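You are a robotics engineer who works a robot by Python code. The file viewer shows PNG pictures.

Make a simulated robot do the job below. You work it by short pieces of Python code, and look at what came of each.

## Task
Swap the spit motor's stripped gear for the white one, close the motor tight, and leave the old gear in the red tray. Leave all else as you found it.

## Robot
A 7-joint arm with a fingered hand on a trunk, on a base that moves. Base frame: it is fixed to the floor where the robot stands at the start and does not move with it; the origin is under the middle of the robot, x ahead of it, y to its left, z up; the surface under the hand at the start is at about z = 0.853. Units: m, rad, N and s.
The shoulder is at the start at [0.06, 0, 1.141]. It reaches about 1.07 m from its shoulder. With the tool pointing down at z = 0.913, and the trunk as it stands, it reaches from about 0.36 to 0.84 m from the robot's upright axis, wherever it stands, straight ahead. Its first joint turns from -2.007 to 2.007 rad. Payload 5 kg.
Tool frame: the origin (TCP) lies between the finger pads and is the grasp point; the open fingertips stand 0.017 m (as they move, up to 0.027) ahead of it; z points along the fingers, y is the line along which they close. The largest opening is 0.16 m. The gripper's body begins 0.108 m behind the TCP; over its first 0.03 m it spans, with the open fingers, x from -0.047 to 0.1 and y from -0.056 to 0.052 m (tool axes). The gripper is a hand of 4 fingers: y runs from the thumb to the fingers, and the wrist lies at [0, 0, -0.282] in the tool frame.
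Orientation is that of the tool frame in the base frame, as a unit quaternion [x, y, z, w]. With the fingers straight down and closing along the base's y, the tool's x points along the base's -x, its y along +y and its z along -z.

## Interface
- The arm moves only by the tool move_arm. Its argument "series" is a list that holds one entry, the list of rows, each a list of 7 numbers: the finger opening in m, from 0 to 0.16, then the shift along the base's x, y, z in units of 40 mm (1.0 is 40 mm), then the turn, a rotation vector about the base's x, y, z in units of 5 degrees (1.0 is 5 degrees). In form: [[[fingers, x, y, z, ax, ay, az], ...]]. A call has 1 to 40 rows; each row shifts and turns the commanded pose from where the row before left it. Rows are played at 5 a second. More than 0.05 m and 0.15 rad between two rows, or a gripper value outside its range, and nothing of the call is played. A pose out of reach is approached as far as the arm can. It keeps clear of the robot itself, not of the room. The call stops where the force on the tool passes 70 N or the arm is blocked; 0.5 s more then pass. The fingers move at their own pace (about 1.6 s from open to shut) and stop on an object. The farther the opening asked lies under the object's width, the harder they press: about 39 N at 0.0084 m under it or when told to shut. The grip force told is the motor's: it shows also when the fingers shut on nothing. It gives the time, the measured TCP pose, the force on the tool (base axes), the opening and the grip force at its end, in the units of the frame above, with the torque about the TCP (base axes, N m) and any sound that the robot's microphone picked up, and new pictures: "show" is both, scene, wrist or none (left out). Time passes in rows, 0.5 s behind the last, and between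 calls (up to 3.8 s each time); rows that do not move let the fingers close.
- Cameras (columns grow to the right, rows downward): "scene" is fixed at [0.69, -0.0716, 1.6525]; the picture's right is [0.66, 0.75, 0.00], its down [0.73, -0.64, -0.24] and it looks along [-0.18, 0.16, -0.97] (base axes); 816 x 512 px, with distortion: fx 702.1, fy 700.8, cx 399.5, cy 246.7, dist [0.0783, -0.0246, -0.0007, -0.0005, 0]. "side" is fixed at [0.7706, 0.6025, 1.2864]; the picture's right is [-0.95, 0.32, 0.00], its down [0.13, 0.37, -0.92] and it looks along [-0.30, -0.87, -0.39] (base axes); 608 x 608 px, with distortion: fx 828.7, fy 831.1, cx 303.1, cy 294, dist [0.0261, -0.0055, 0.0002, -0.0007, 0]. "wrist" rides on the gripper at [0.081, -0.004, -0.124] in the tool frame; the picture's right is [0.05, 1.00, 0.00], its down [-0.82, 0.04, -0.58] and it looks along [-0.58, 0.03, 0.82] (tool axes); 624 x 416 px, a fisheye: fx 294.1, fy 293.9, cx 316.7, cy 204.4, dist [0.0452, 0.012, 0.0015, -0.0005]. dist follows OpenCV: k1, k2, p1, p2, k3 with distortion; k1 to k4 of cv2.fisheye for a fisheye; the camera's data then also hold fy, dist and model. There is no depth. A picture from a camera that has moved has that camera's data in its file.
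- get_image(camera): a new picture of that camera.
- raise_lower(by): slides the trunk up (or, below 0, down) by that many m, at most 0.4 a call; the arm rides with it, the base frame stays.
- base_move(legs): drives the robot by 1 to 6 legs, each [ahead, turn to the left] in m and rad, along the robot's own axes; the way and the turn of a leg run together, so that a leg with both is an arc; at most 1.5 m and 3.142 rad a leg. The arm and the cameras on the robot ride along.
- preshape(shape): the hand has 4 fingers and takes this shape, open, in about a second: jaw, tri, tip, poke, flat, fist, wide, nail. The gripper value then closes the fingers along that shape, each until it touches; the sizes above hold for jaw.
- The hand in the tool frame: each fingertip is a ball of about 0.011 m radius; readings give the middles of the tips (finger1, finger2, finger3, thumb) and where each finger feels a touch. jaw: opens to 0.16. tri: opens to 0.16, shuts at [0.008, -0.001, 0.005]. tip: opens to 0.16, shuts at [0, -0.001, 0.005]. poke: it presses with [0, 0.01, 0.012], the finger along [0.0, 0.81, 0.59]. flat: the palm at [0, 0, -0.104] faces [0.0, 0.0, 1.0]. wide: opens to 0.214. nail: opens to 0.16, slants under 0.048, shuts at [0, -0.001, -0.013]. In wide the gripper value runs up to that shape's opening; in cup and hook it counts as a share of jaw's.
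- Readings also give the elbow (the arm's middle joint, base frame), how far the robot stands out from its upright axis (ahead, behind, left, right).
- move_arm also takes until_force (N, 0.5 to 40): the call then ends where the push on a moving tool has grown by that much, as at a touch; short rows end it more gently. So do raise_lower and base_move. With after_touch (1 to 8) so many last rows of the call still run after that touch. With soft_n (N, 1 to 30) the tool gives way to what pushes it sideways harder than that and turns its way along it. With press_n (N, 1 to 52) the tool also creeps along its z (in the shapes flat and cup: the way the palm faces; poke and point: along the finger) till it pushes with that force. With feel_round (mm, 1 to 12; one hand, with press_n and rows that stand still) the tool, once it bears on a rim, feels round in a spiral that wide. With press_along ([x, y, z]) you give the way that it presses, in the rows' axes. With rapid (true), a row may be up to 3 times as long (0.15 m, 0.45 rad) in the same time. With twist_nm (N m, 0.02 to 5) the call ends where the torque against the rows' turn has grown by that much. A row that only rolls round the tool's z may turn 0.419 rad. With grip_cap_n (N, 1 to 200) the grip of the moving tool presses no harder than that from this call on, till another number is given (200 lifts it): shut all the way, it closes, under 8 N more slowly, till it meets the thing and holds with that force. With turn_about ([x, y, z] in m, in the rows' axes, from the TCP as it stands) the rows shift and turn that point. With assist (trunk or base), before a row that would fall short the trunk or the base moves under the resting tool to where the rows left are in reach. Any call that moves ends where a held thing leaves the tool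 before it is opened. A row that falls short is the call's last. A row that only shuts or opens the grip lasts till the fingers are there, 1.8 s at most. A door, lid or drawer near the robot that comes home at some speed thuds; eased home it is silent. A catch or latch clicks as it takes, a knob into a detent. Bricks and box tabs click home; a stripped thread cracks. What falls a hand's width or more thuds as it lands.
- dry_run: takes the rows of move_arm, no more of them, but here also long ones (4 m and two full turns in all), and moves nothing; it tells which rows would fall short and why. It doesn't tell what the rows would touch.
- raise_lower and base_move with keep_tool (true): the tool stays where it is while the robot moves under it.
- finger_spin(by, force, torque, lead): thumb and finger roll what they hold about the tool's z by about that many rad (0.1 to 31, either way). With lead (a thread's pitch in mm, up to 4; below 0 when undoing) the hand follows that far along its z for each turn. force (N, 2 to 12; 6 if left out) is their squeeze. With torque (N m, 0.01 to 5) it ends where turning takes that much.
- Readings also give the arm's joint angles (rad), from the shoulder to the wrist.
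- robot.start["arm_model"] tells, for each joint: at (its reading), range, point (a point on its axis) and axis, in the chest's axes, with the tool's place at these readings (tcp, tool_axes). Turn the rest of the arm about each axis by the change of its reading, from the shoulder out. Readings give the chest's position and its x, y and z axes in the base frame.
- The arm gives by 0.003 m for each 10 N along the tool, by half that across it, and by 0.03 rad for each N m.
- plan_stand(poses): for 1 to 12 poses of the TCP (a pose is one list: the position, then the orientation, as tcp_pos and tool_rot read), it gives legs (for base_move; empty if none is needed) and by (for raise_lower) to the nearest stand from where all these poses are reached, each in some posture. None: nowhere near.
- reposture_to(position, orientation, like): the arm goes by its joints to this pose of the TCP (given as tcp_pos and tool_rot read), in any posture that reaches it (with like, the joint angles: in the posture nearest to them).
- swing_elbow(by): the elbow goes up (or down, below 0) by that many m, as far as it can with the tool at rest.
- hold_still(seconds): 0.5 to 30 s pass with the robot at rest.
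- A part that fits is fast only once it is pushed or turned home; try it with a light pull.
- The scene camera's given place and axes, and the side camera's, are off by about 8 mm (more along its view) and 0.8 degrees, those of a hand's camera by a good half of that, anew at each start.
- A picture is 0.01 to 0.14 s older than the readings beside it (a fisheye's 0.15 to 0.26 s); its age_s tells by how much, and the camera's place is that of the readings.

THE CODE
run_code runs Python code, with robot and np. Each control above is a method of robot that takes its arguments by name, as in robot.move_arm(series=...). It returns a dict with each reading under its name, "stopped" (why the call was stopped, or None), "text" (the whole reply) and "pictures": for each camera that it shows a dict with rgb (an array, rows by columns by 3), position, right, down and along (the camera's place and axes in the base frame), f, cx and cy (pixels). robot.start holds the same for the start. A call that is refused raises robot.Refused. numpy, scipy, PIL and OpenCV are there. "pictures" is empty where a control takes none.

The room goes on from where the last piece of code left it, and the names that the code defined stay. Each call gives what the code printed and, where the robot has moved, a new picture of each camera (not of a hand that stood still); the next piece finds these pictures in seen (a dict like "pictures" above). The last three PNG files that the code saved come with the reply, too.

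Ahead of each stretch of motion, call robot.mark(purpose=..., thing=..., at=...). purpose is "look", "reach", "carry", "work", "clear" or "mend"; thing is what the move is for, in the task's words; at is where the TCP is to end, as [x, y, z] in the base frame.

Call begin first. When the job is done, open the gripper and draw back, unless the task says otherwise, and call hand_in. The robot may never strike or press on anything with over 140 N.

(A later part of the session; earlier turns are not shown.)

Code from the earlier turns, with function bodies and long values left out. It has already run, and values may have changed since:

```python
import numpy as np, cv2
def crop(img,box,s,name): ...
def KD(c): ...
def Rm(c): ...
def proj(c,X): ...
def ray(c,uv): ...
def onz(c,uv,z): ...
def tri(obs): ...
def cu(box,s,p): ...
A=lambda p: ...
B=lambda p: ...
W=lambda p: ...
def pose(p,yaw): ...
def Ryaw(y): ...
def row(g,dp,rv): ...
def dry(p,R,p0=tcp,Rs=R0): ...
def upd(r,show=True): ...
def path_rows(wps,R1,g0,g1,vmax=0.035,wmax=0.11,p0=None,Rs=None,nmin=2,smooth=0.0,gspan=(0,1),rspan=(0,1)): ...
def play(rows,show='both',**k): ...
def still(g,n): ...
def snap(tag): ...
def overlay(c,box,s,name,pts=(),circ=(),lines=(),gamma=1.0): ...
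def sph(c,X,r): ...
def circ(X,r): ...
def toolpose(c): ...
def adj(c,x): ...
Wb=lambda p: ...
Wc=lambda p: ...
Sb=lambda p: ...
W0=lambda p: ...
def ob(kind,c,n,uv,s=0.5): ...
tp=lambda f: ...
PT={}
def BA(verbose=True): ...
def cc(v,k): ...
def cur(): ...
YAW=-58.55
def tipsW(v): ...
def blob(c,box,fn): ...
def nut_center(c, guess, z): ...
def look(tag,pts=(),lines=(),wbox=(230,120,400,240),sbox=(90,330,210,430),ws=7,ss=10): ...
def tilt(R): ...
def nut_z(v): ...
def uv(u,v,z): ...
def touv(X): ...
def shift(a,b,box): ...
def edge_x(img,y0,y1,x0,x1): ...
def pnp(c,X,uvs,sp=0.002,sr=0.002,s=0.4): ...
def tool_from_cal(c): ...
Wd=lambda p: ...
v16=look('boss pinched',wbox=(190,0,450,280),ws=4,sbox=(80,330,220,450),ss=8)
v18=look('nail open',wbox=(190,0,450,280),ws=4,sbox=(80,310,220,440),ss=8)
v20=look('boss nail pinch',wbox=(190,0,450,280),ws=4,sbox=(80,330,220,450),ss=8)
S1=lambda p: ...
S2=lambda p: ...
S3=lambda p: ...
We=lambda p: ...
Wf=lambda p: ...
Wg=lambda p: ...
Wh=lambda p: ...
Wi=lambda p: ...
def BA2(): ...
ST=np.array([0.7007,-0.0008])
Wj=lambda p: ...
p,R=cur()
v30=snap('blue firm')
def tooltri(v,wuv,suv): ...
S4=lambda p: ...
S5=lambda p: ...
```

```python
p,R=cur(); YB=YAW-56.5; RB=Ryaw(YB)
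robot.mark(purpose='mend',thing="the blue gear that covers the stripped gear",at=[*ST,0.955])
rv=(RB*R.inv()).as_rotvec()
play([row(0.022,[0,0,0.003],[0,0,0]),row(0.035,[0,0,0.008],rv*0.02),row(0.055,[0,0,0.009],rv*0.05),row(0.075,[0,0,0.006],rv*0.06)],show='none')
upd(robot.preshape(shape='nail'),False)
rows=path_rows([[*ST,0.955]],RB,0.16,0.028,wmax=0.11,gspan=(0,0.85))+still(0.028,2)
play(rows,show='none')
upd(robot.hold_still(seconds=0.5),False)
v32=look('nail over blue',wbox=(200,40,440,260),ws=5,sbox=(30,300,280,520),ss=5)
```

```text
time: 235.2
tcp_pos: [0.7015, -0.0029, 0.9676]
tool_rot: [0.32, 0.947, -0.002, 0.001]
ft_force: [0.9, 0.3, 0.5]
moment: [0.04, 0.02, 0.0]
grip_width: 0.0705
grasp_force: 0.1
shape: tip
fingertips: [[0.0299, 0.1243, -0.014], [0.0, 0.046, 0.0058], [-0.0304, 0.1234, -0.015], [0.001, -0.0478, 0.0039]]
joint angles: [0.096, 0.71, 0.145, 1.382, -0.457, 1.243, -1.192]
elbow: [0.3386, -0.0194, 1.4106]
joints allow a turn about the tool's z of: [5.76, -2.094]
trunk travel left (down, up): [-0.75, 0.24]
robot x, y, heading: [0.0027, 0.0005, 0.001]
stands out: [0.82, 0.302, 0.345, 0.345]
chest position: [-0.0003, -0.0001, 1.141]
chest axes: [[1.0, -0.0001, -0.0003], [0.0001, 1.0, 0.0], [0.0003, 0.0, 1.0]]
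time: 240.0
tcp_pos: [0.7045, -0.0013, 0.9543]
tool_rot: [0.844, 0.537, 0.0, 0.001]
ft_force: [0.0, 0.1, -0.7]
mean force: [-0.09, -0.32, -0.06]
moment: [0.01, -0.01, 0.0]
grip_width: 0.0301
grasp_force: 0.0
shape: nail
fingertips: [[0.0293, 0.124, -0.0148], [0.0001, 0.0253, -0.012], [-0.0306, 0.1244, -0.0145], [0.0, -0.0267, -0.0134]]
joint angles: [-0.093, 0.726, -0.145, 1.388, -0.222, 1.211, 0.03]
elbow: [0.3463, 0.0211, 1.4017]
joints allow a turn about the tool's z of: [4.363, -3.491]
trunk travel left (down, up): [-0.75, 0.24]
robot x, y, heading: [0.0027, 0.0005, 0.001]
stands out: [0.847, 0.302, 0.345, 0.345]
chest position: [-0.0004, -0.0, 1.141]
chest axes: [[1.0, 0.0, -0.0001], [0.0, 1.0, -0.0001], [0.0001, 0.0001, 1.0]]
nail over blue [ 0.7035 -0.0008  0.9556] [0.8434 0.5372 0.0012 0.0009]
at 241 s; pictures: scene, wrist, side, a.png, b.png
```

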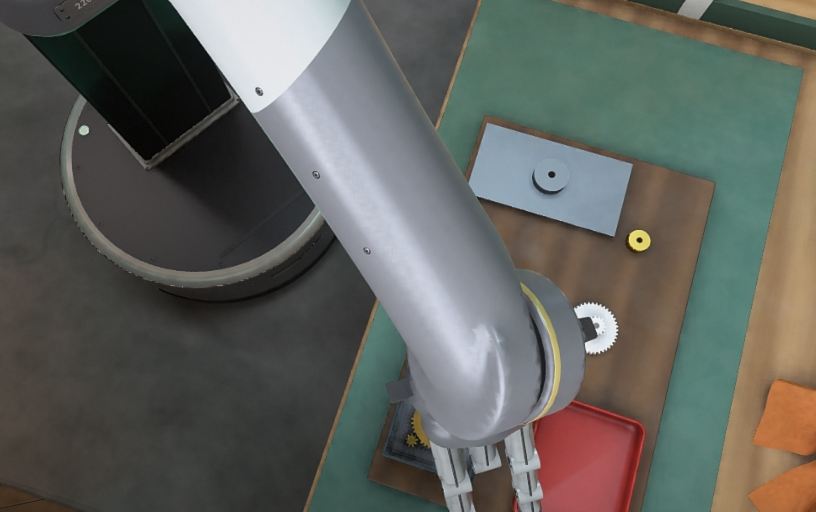

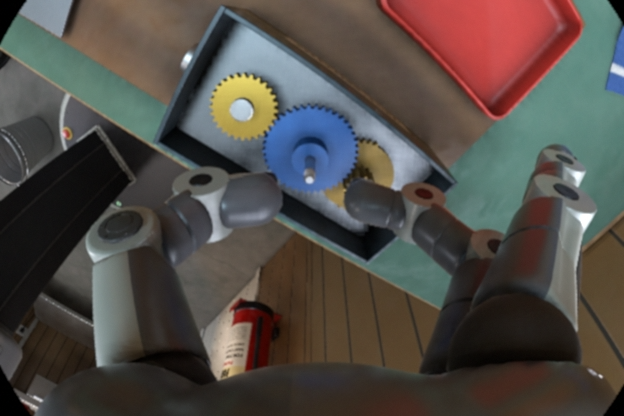

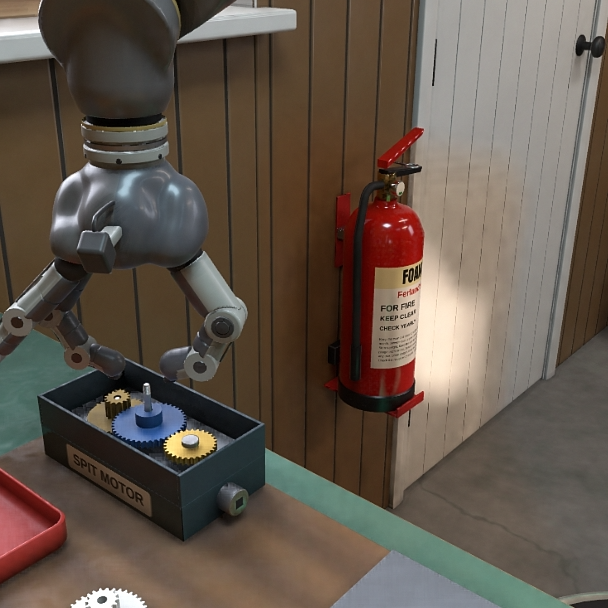

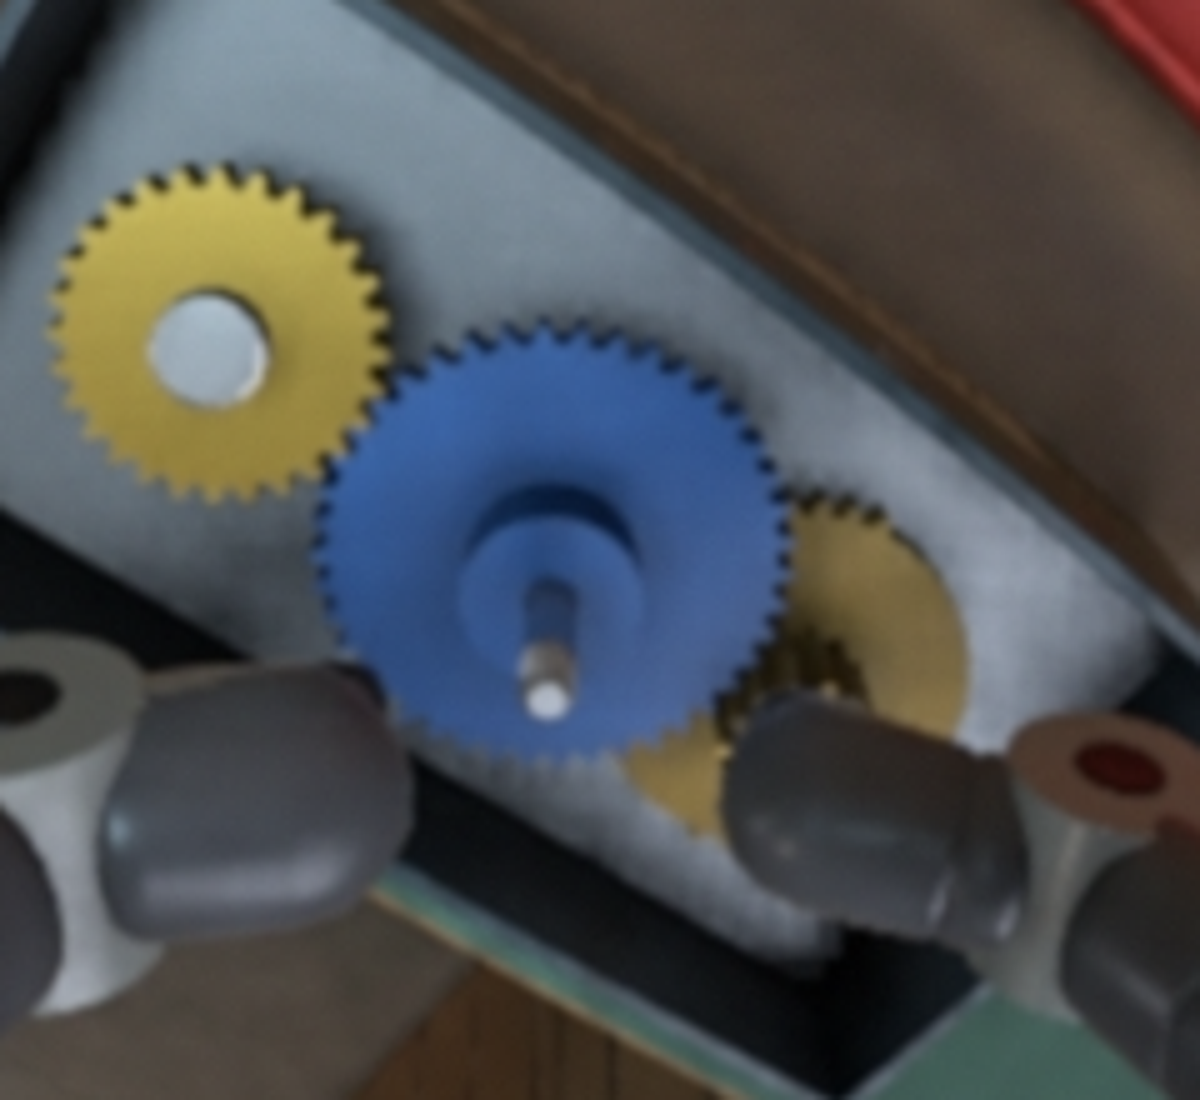

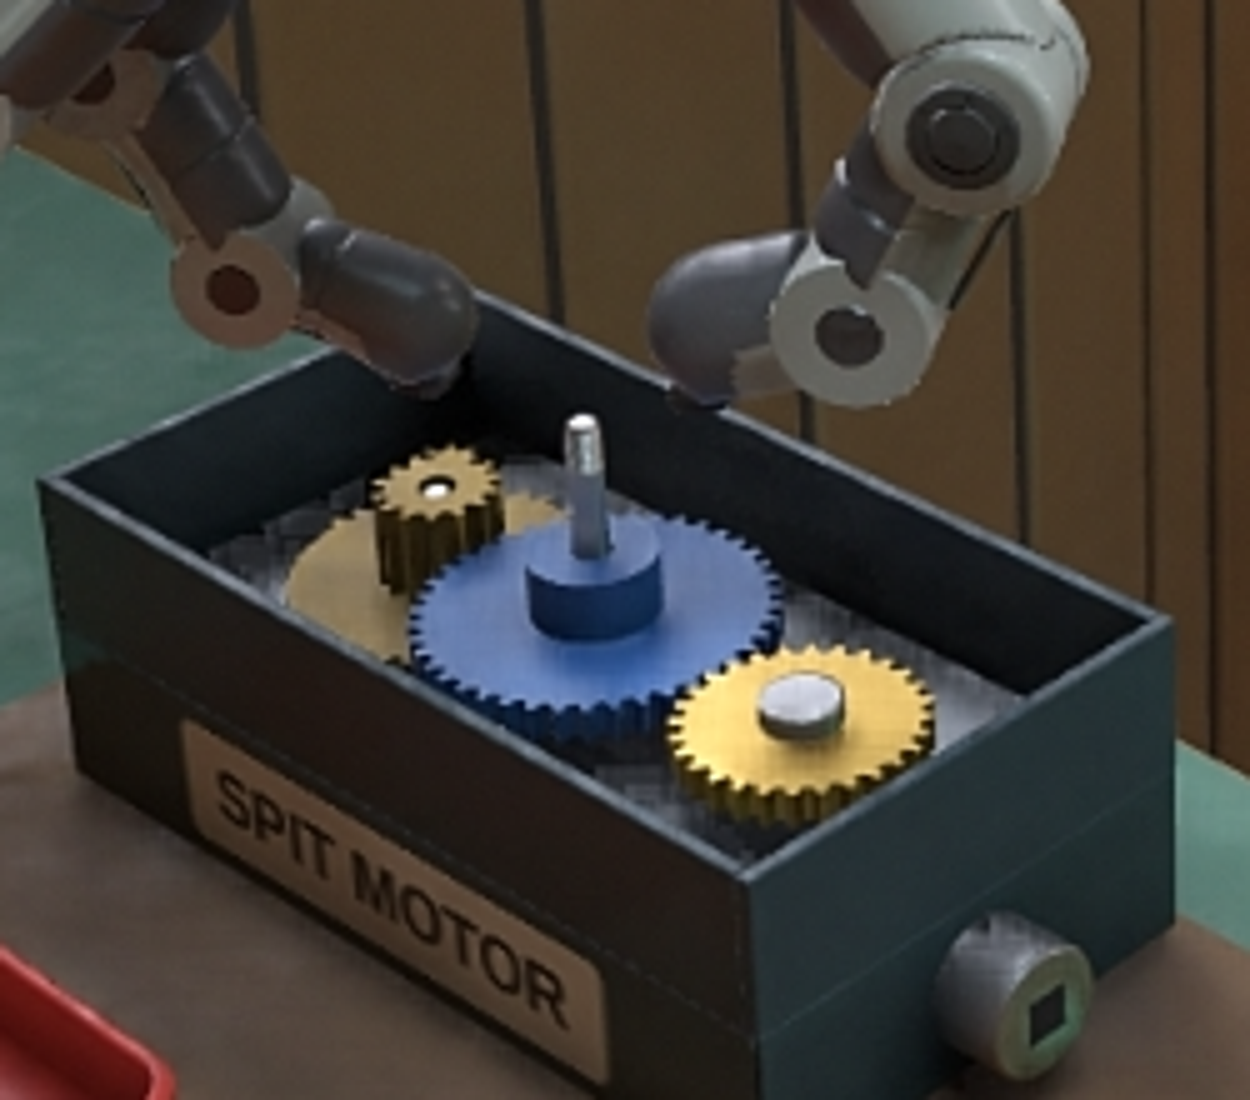

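```python
Wk=lambda p:cu((200,40),5,p)
w=cc(v32,'wrist')
c2,x,res=pnp(w,[PT['outcap'],PT['stud'],PT['h_ul'],PT['h_ll'],PT['h_lr'],PT['h_ur']],[Wk((209,349)),Wk((547,700)),(153.5,143),(367,262.5),(456.5,181.5),(222.5,5.5)],sp=0.001,s=0.6)
pl,Rl=tool_from_cal(c2); print(pl,res.round(1))
th=Rl.inv().apply(onz(c2,Wk((550,598)),0.9241)-pl); ts=Rl.inv().apply(onz(c2,Wk((547,700)),0.9486)-pl); print(th,ts)
d=np.r_[ST-pl[:2],0]; print(d, Rl.inv().apply(d))
p,R=cur(); rv=(RB*R.inv()).as_rotvec()
robot.mark(purpose='reach',thing="the blue gear that covers the stripped gear",at=[*ST,0.913])
dz=[0.003,0.004,0.005,0.005,0.005,0.004,0.003,0.002]
rows=[row(0.028,(d/3 if i<3 else 0)+np.array([0,0,-z]),rv/3 if i<3 else [0,0,0]) for i,z in enumerate(dz)]+still(0.028,1)
play(rows,until_force=2,show='none')
v33=look('nail near blue',wbox=(220,100,410,260),ws=6,sbox=(40,340,260,500),ss=5)
```

```text
[ 0.7032 -0.0009  0.955 ] [-0.1  0.8 -0.3 -0.8  0.5 -1.2  0.3  0.3  0.1  0.7 -0.3  0.3]
[-0.0014 -0.0025  0.0308] [-0.0015 -0.0023  0.0063]
[-0.0025  0.0001  0.    ] [-0.001  -0.0023 -0.    ]
time: 242.7
tcp_pos: [0.7009, -0.0018, 0.9244]
tool_rot: [0.844, 0.537, 0.0, 0.001]
ft_force: [0.1, -0.8, 0.7]
moment: [0.03, -0.02, 0.0]
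grip_width: 0.0301
grasp_force: 0.1
shape: nail
fingertips: [[0.0293, 0.124, -0.0148], [0.0001, 0.0253, -0.012], [-0.0306, 0.1244, -0.0145], [0.0, -0.0267, -0.0134]]
joint angles: [-0.089, 0.757, -0.138, 1.419, -0.194, 1.138, 0.051]
elbow: [0.3506, 0.0223, 1.396]
joints allow a turn about the tool's z of: [4.363, -3.491]
trunk travel left (down, up): [-0.75, 0.24]
robot x, y, heading: [0.0027, 0.0005, 0.001]
stands out: [0.844, 0.302, 0.345, 0.345]
chest position: [-0.0005, -0.0001, 1.141]
chest axes: [[1.0, 0.0, -0.0001], [0.0, 1.0, 0.0], [0.0001, 0.0, 1.0]]
nail near blue [0.6998 0.0001 0.9234] [0.843  0.5379 0.0007 0.0005]
at 243 s; pictures: scene, wrist, side, a.png, b.png
```

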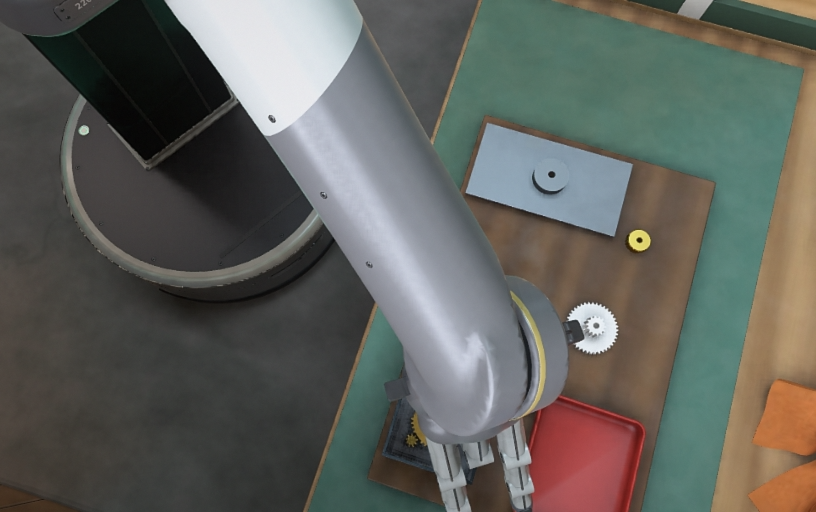

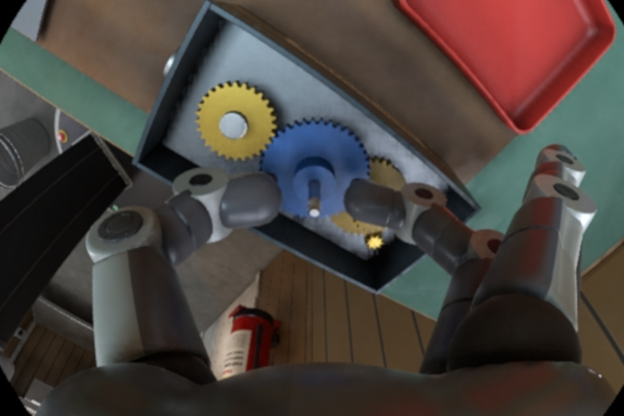

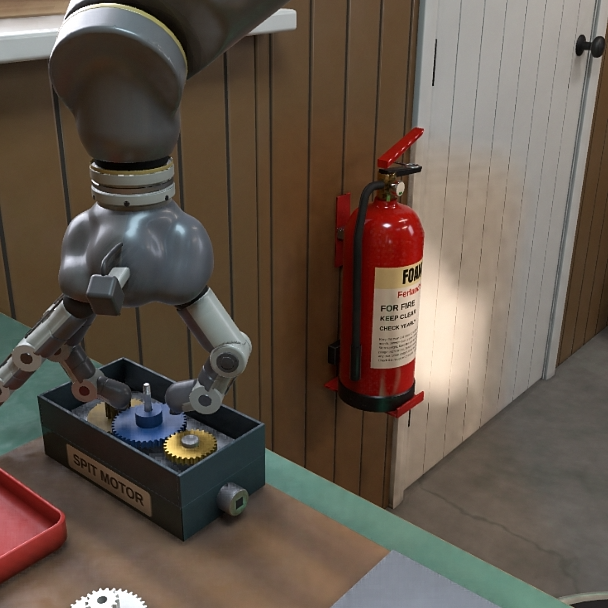

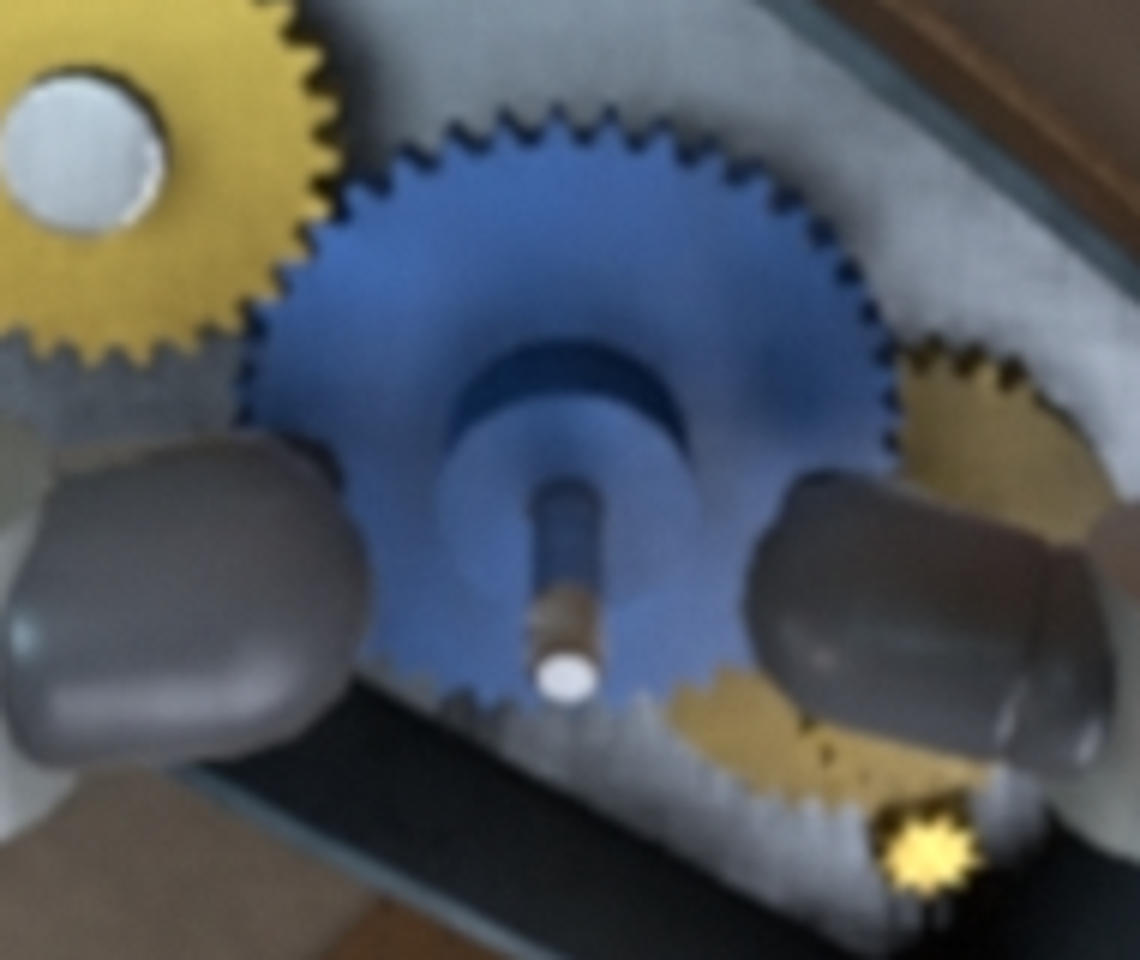

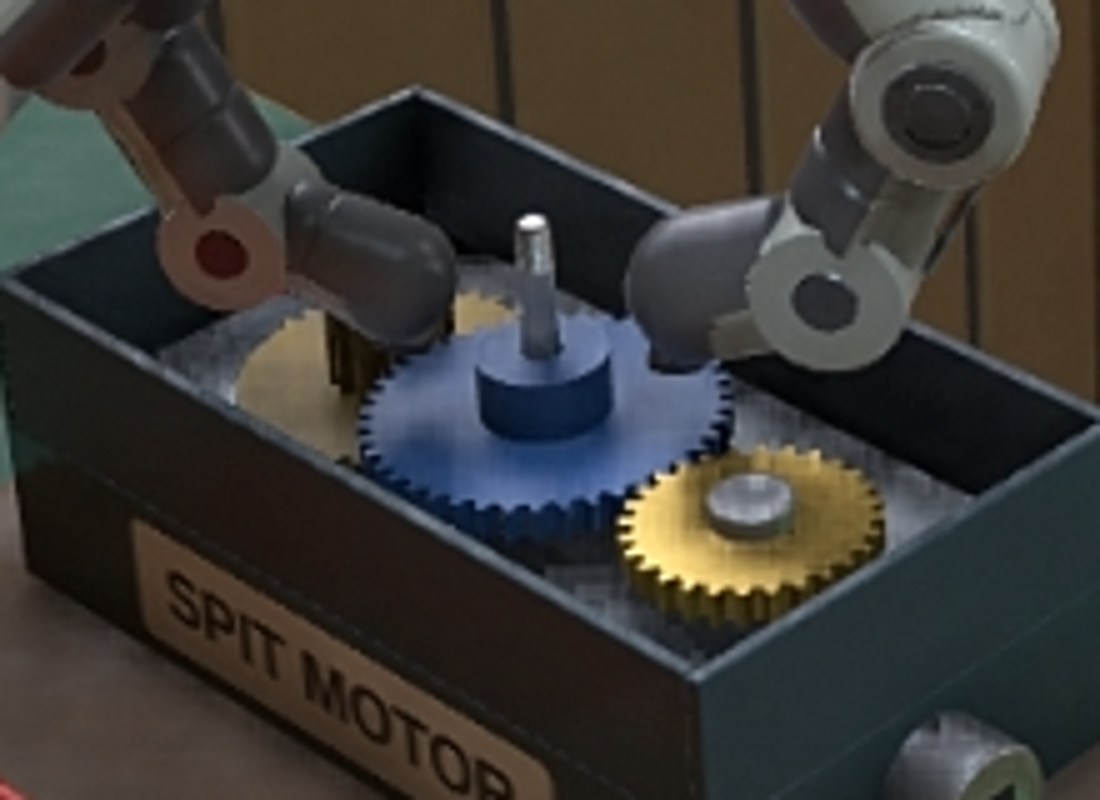

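```python
w=cc(v33,'wrist'); zt=0.9240
th=v33['R'].inv().apply(onz(w,Wj((569,503)),v33['p'][2]+0.9241-zt)-v33['p']); ts=v33['R'].inv().apply(onz(w,Wj((566,677)),v33['p'][2]+0.9486-zt)-v33['p']); print(th,ts)
p,R=cur(); t=(th+ts)/2; d=R.apply([t[0],t[1],0])*0.6; d[2]=0; print(d)
robot.mark(purpose='reach',thing="the blue gear that covers the stripped gear",at=[*ST,0.913])
dz=[0.002,0.003,0.002]+[0.0012]*7
play([row(0.028,(d/2 if i<2 else 0)+np.array([0,0,-z]),[0,0,0]) for i,z in enumerate(dz)],until_force=2.5,show='none')
v34=look('nail on blue',wbox=(220,100,410,260),ws=6,sbox=(40,340,260,500),ss=5)
```

```text
[ 0.0002  0.0005 -0.0001] [-0.0001  0.0004 -0.0246]
[ 0.0002 -0.0001  0.    ]
time: 245.0
tcp_pos: [0.7018, -0.0017, 0.912]
tool_rot: [0.844, 0.537, 0.0, 0.001]
ft_force: [0.6, 0.0, 0.6]
moment: [0.01, 0.01, -0.02]
grip_width: 0.0238
grasp_force: 4.4
shape: nail
fingertips: [[0.0302, 0.1131, -0.0055], [-0.0001, 0.0205, -0.0127], [-0.0291, 0.112, -0.0053], [-0.0001, -0.0255, -0.0149]]
joint angles: [-0.087, 0.777, -0.136, 1.419, -0.185, 1.114, 0.056]
elbow: [0.3573, 0.023, 1.389]
joints allow a turn about the tool's z of: [4.363, -3.491]
trunk travel left (down, up): [-0.75, 0.24]
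robot x, y, heading: [0.0027, 0.0005, 0.001]
stands out: [0.835, 0.302, 0.345, 0.345]
chest position: [-0.0004, -0.0, 1.141]
chest axes: [[1.0, 0.0, -0.0001], [0.0, 1.0, -0.0001], [0.0001, 0.0001, 1.0]]
stopped in row 9: the force on the tool changed by as much as was asked; the commanded pose now lies on the row's line, as far along as the tool got
nail on blue [ 0.7017 -0.0005  0.911 ] [0.8435 0.5372 0.0007 0.0005]
at 245 s; pictures: scene, wrist, side, a.png, b.png
```

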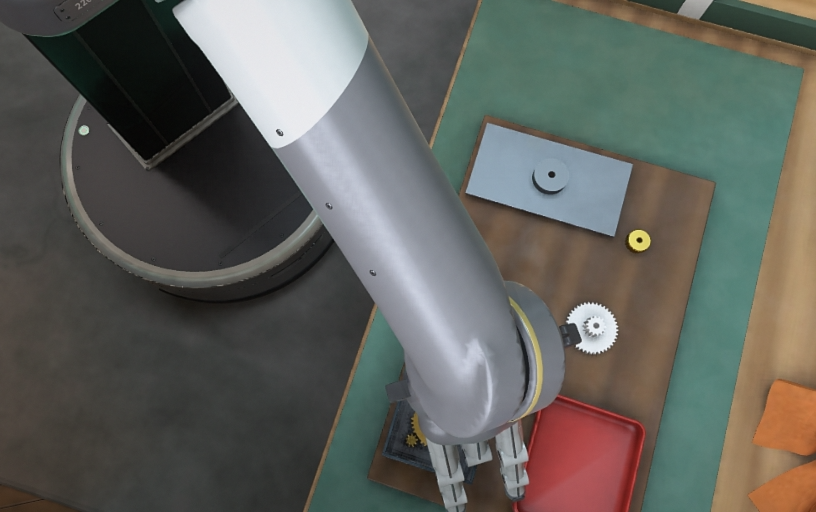

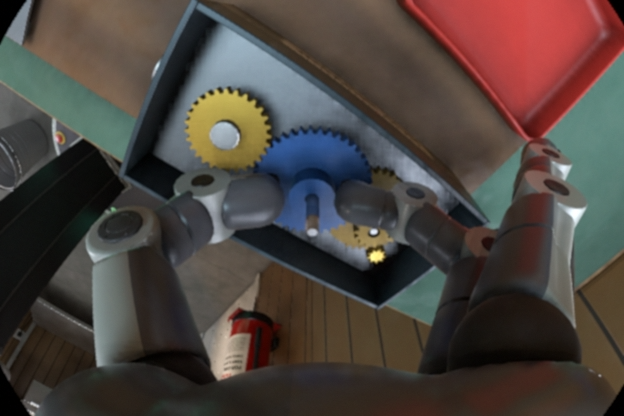

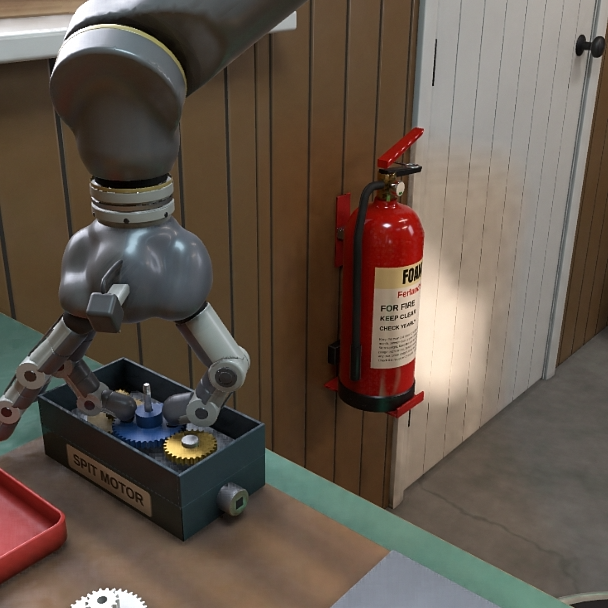

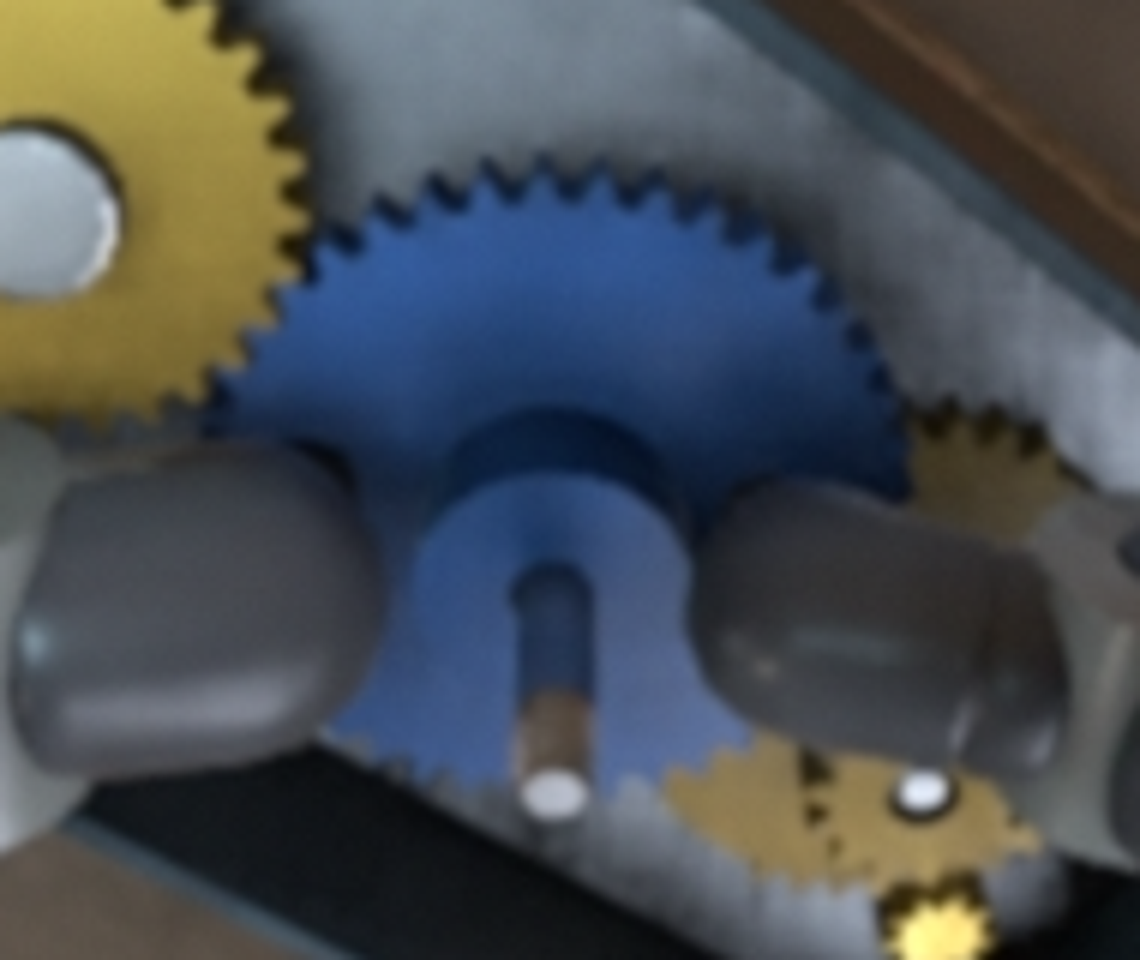

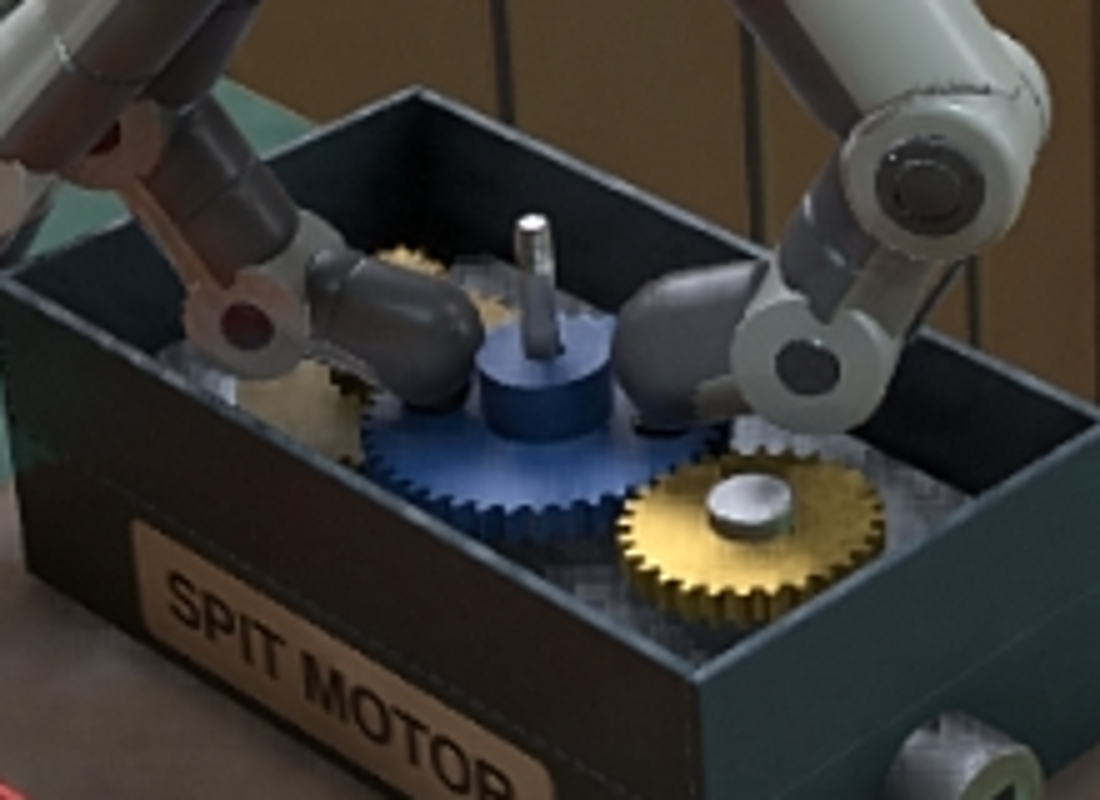

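```python
p,R=cur()
robot.mark(purpose='reach',thing="the blue gear that covers the stripped gear",at=list(p))
play(still(0.0,5),grip_cap_n=5,press_n=2,show='none')
v35=look('nail pinch blue',wbox=(220,100,410,260),ws=6,sbox=(40,340,260,500),ss=5)
```

```text
time: 246.9
tcp_pos: [0.7018, -0.0017, 0.912]
tool_rot: [0.844, 0.537, 0.001, 0.001]
ft_force: [0.7, -0.7, 2.5]
mean force: [-0.04, -0.29, 1.92]
moment: [0.02, 0.03, 0.02]
grip_width: 0.0176
grasp_force: 5.2
shape: nail
fingertips: [[0.0301, 0.1046, 0.0013], [0.0006, 0.018, -0.0123], [-0.0294, 0.1029, 0.001], [0.0003, -0.0207, -0.0136]]
touch: [-, [0.0003, 0.0116, -0.0104], [-0.0249, 0.0875, -0.0144], [0.0006, -0.0141, -0.0099]]
joint angles: [-0.087, 0.777, -0.136, 1.419, -0.185, 1.114, 0.058]
elbow: [0.3592, 0.017, 1.3916]
joints allow a turn about the tool's z of: [4.363, -3.491]
trunk travel left (down, up): [-0.75, 0.24]
robot x, y, heading: [0.0027, 0.0005, 0.001]
stands out: [0.826, 0.302, 0.345, 0.345]
chest position: [-0.0006, -0.0, 1.141]
chest axes: [[1.0, 0.0, 0.0], [0.0, 1.0, 0.0], [0.0, 0.0, 1.0]]
nail pinch blue [ 0.7018 -0.0005  0.9108] [0.8435 0.5371 0.001  0.0007]
at 247 s; pictures: scene, wrist, side, a.png, b.png
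```

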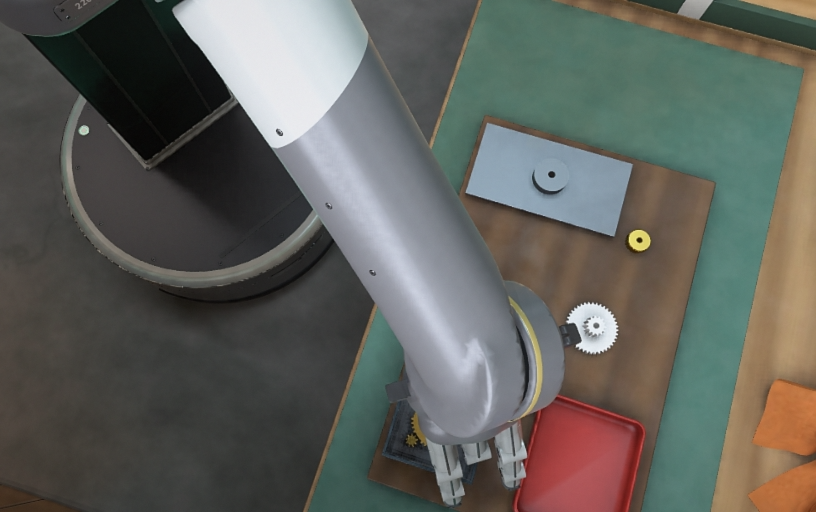

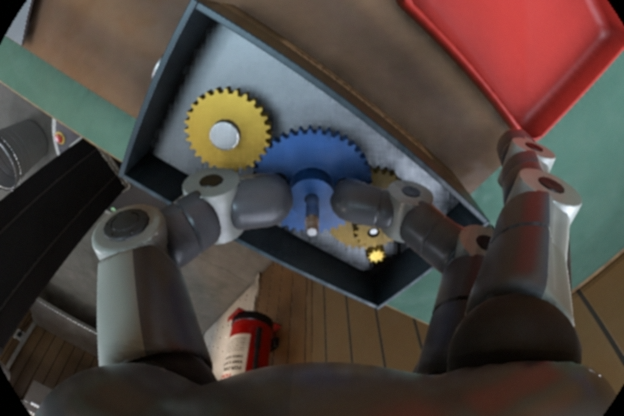

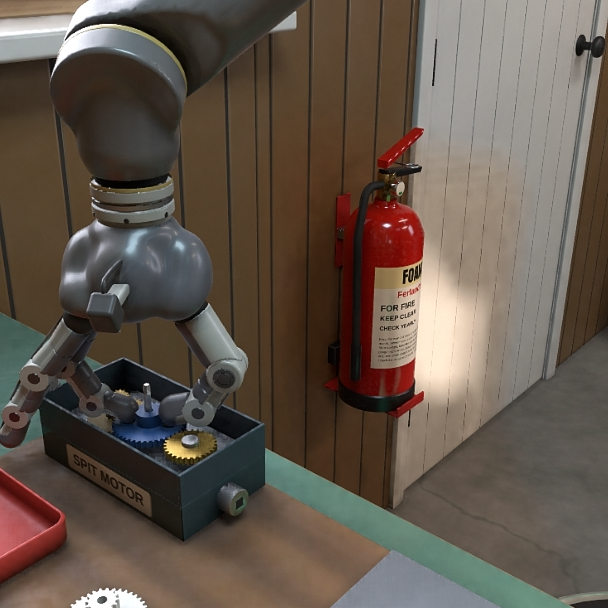

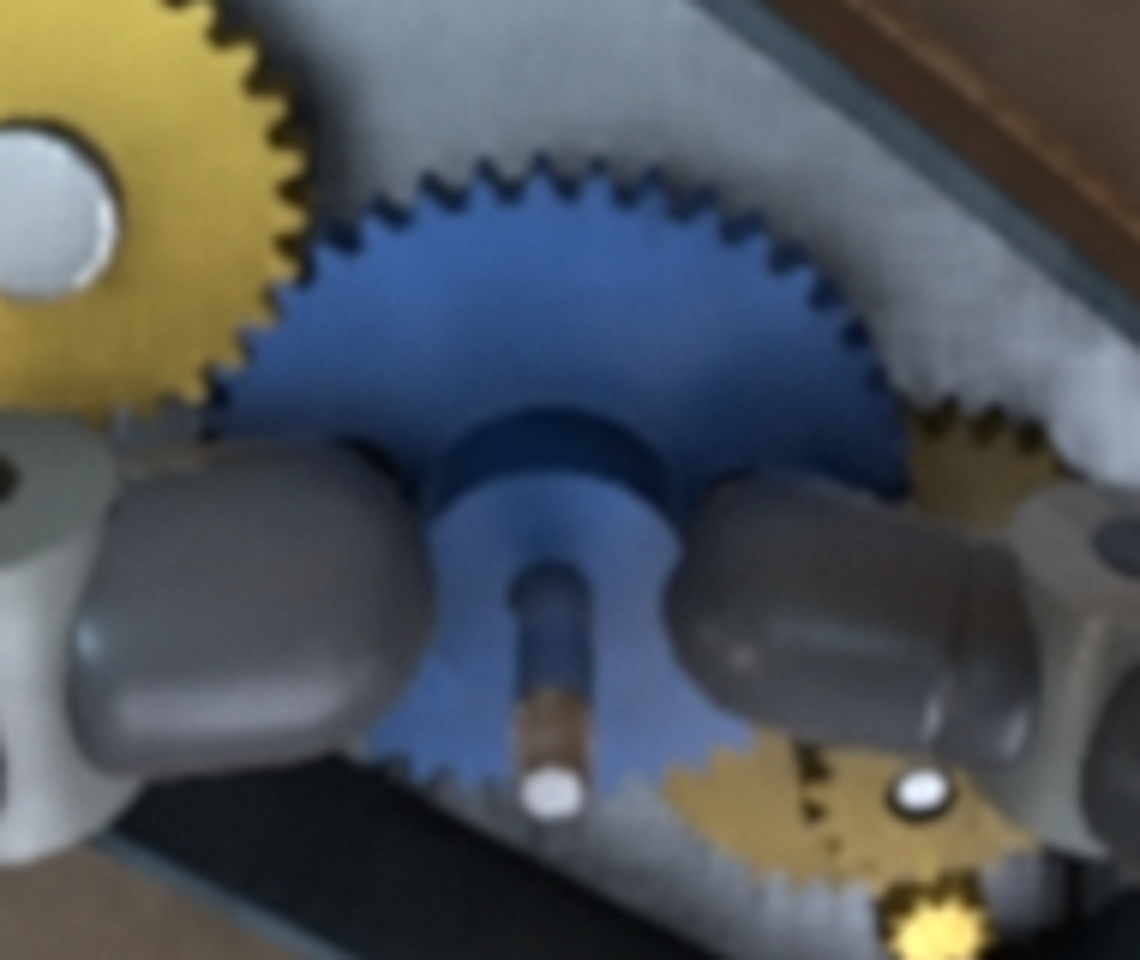

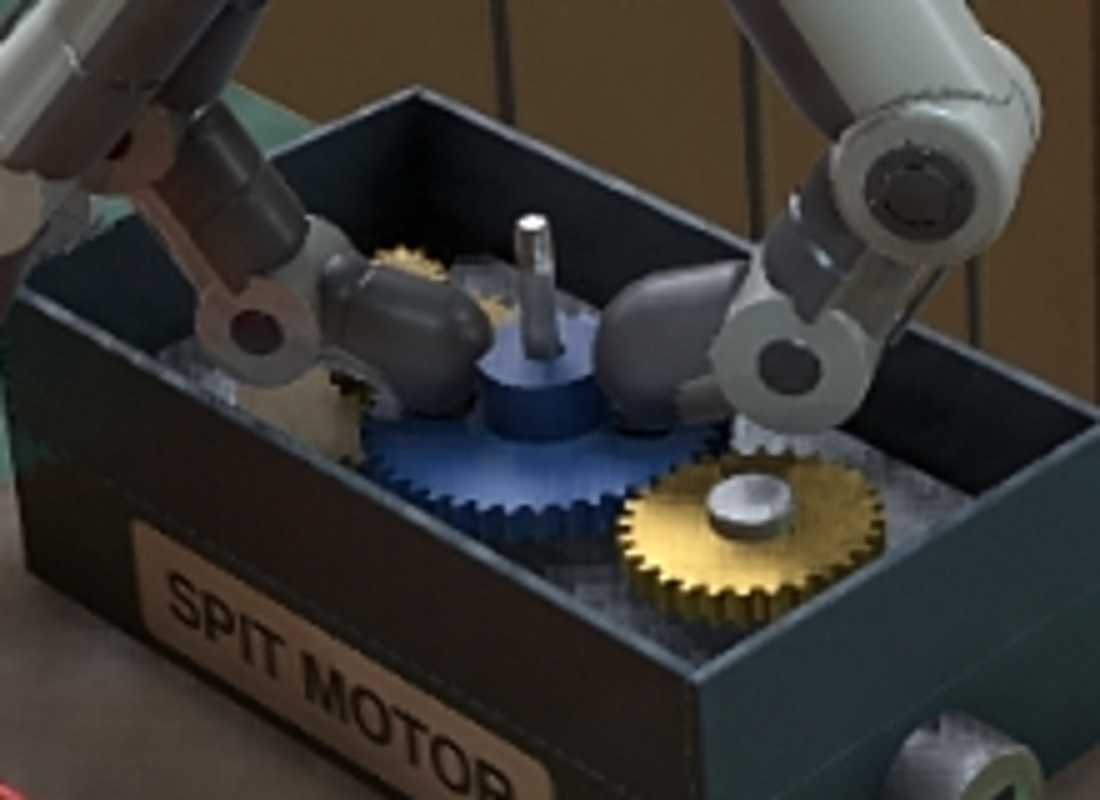

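```python
p,R=cur(); BLUE_SEAT=(v35['p'],v35['R'],v35)
robot.mark(purpose='carry',thing="the blue gear that covers the stripped gear",at=list(p+[0,0,0.02]))
play([row(0.0,[0,0,z],[0,0,0]) for z in (0.001,0.0015,0.002,0.002,0.003,0.003,0.004,0.004)]+still(0.0,2),grip_cap_n=5,show='none')
v36=look('blue up',wbox=(220,100,410,260),ws=6,sbox=(40,340,260,500),ss=5)
```

```text
time: 249.2
tcp_pos: [0.702, 0.0009, 0.9312]
tool_rot: [0.844, 0.537, 0.0, 0.001]
ft_force: [-0.1, -0.7, -1.1]
mean force: [1.69, -1.04, -0.25]
moment: [-0.03, 0.0, 0.02]
grip_width: 0.0171
grasp_force: 5.4
shape: nail
fingertips: [[0.0295, 0.0997, 0.0019], [-0.0004, 0.0189, -0.0124], [-0.03, 0.1007, 0.0028], [-0.0006, -0.0211, -0.014]]
touch: [-, [0.0004, 0.0115, -0.0109], -, [-0.0005, -0.0106, -0.0118]]
joint angles: [-0.091, 0.749, -0.14, 1.41, -0.201, 1.157, 0.045]
elbow: [0.3516, 0.0219, 1.3985]
joints allow a turn about the tool's z of: [4.363, -3.491]
trunk travel left (down, up): [-0.75, 0.24]
robot x, y, heading: [0.0027, 0.0005, 0.001]
stands out: [0.822, 0.302, 0.345, 0.345]
chest position: [-0.0004, -0.0001, 1.141]
chest axes: [[1.0, -0.0001, -0.0001], [0.0001, 1.0, 0.0], [0.0001, 0.0, 1.0]]
blue up [0.7009 0.0001 0.932 ] [0.8431 0.5378 0.0007 0.0003]
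at 249 s; pictures: scene, wrist, side, a.png, b.png
```

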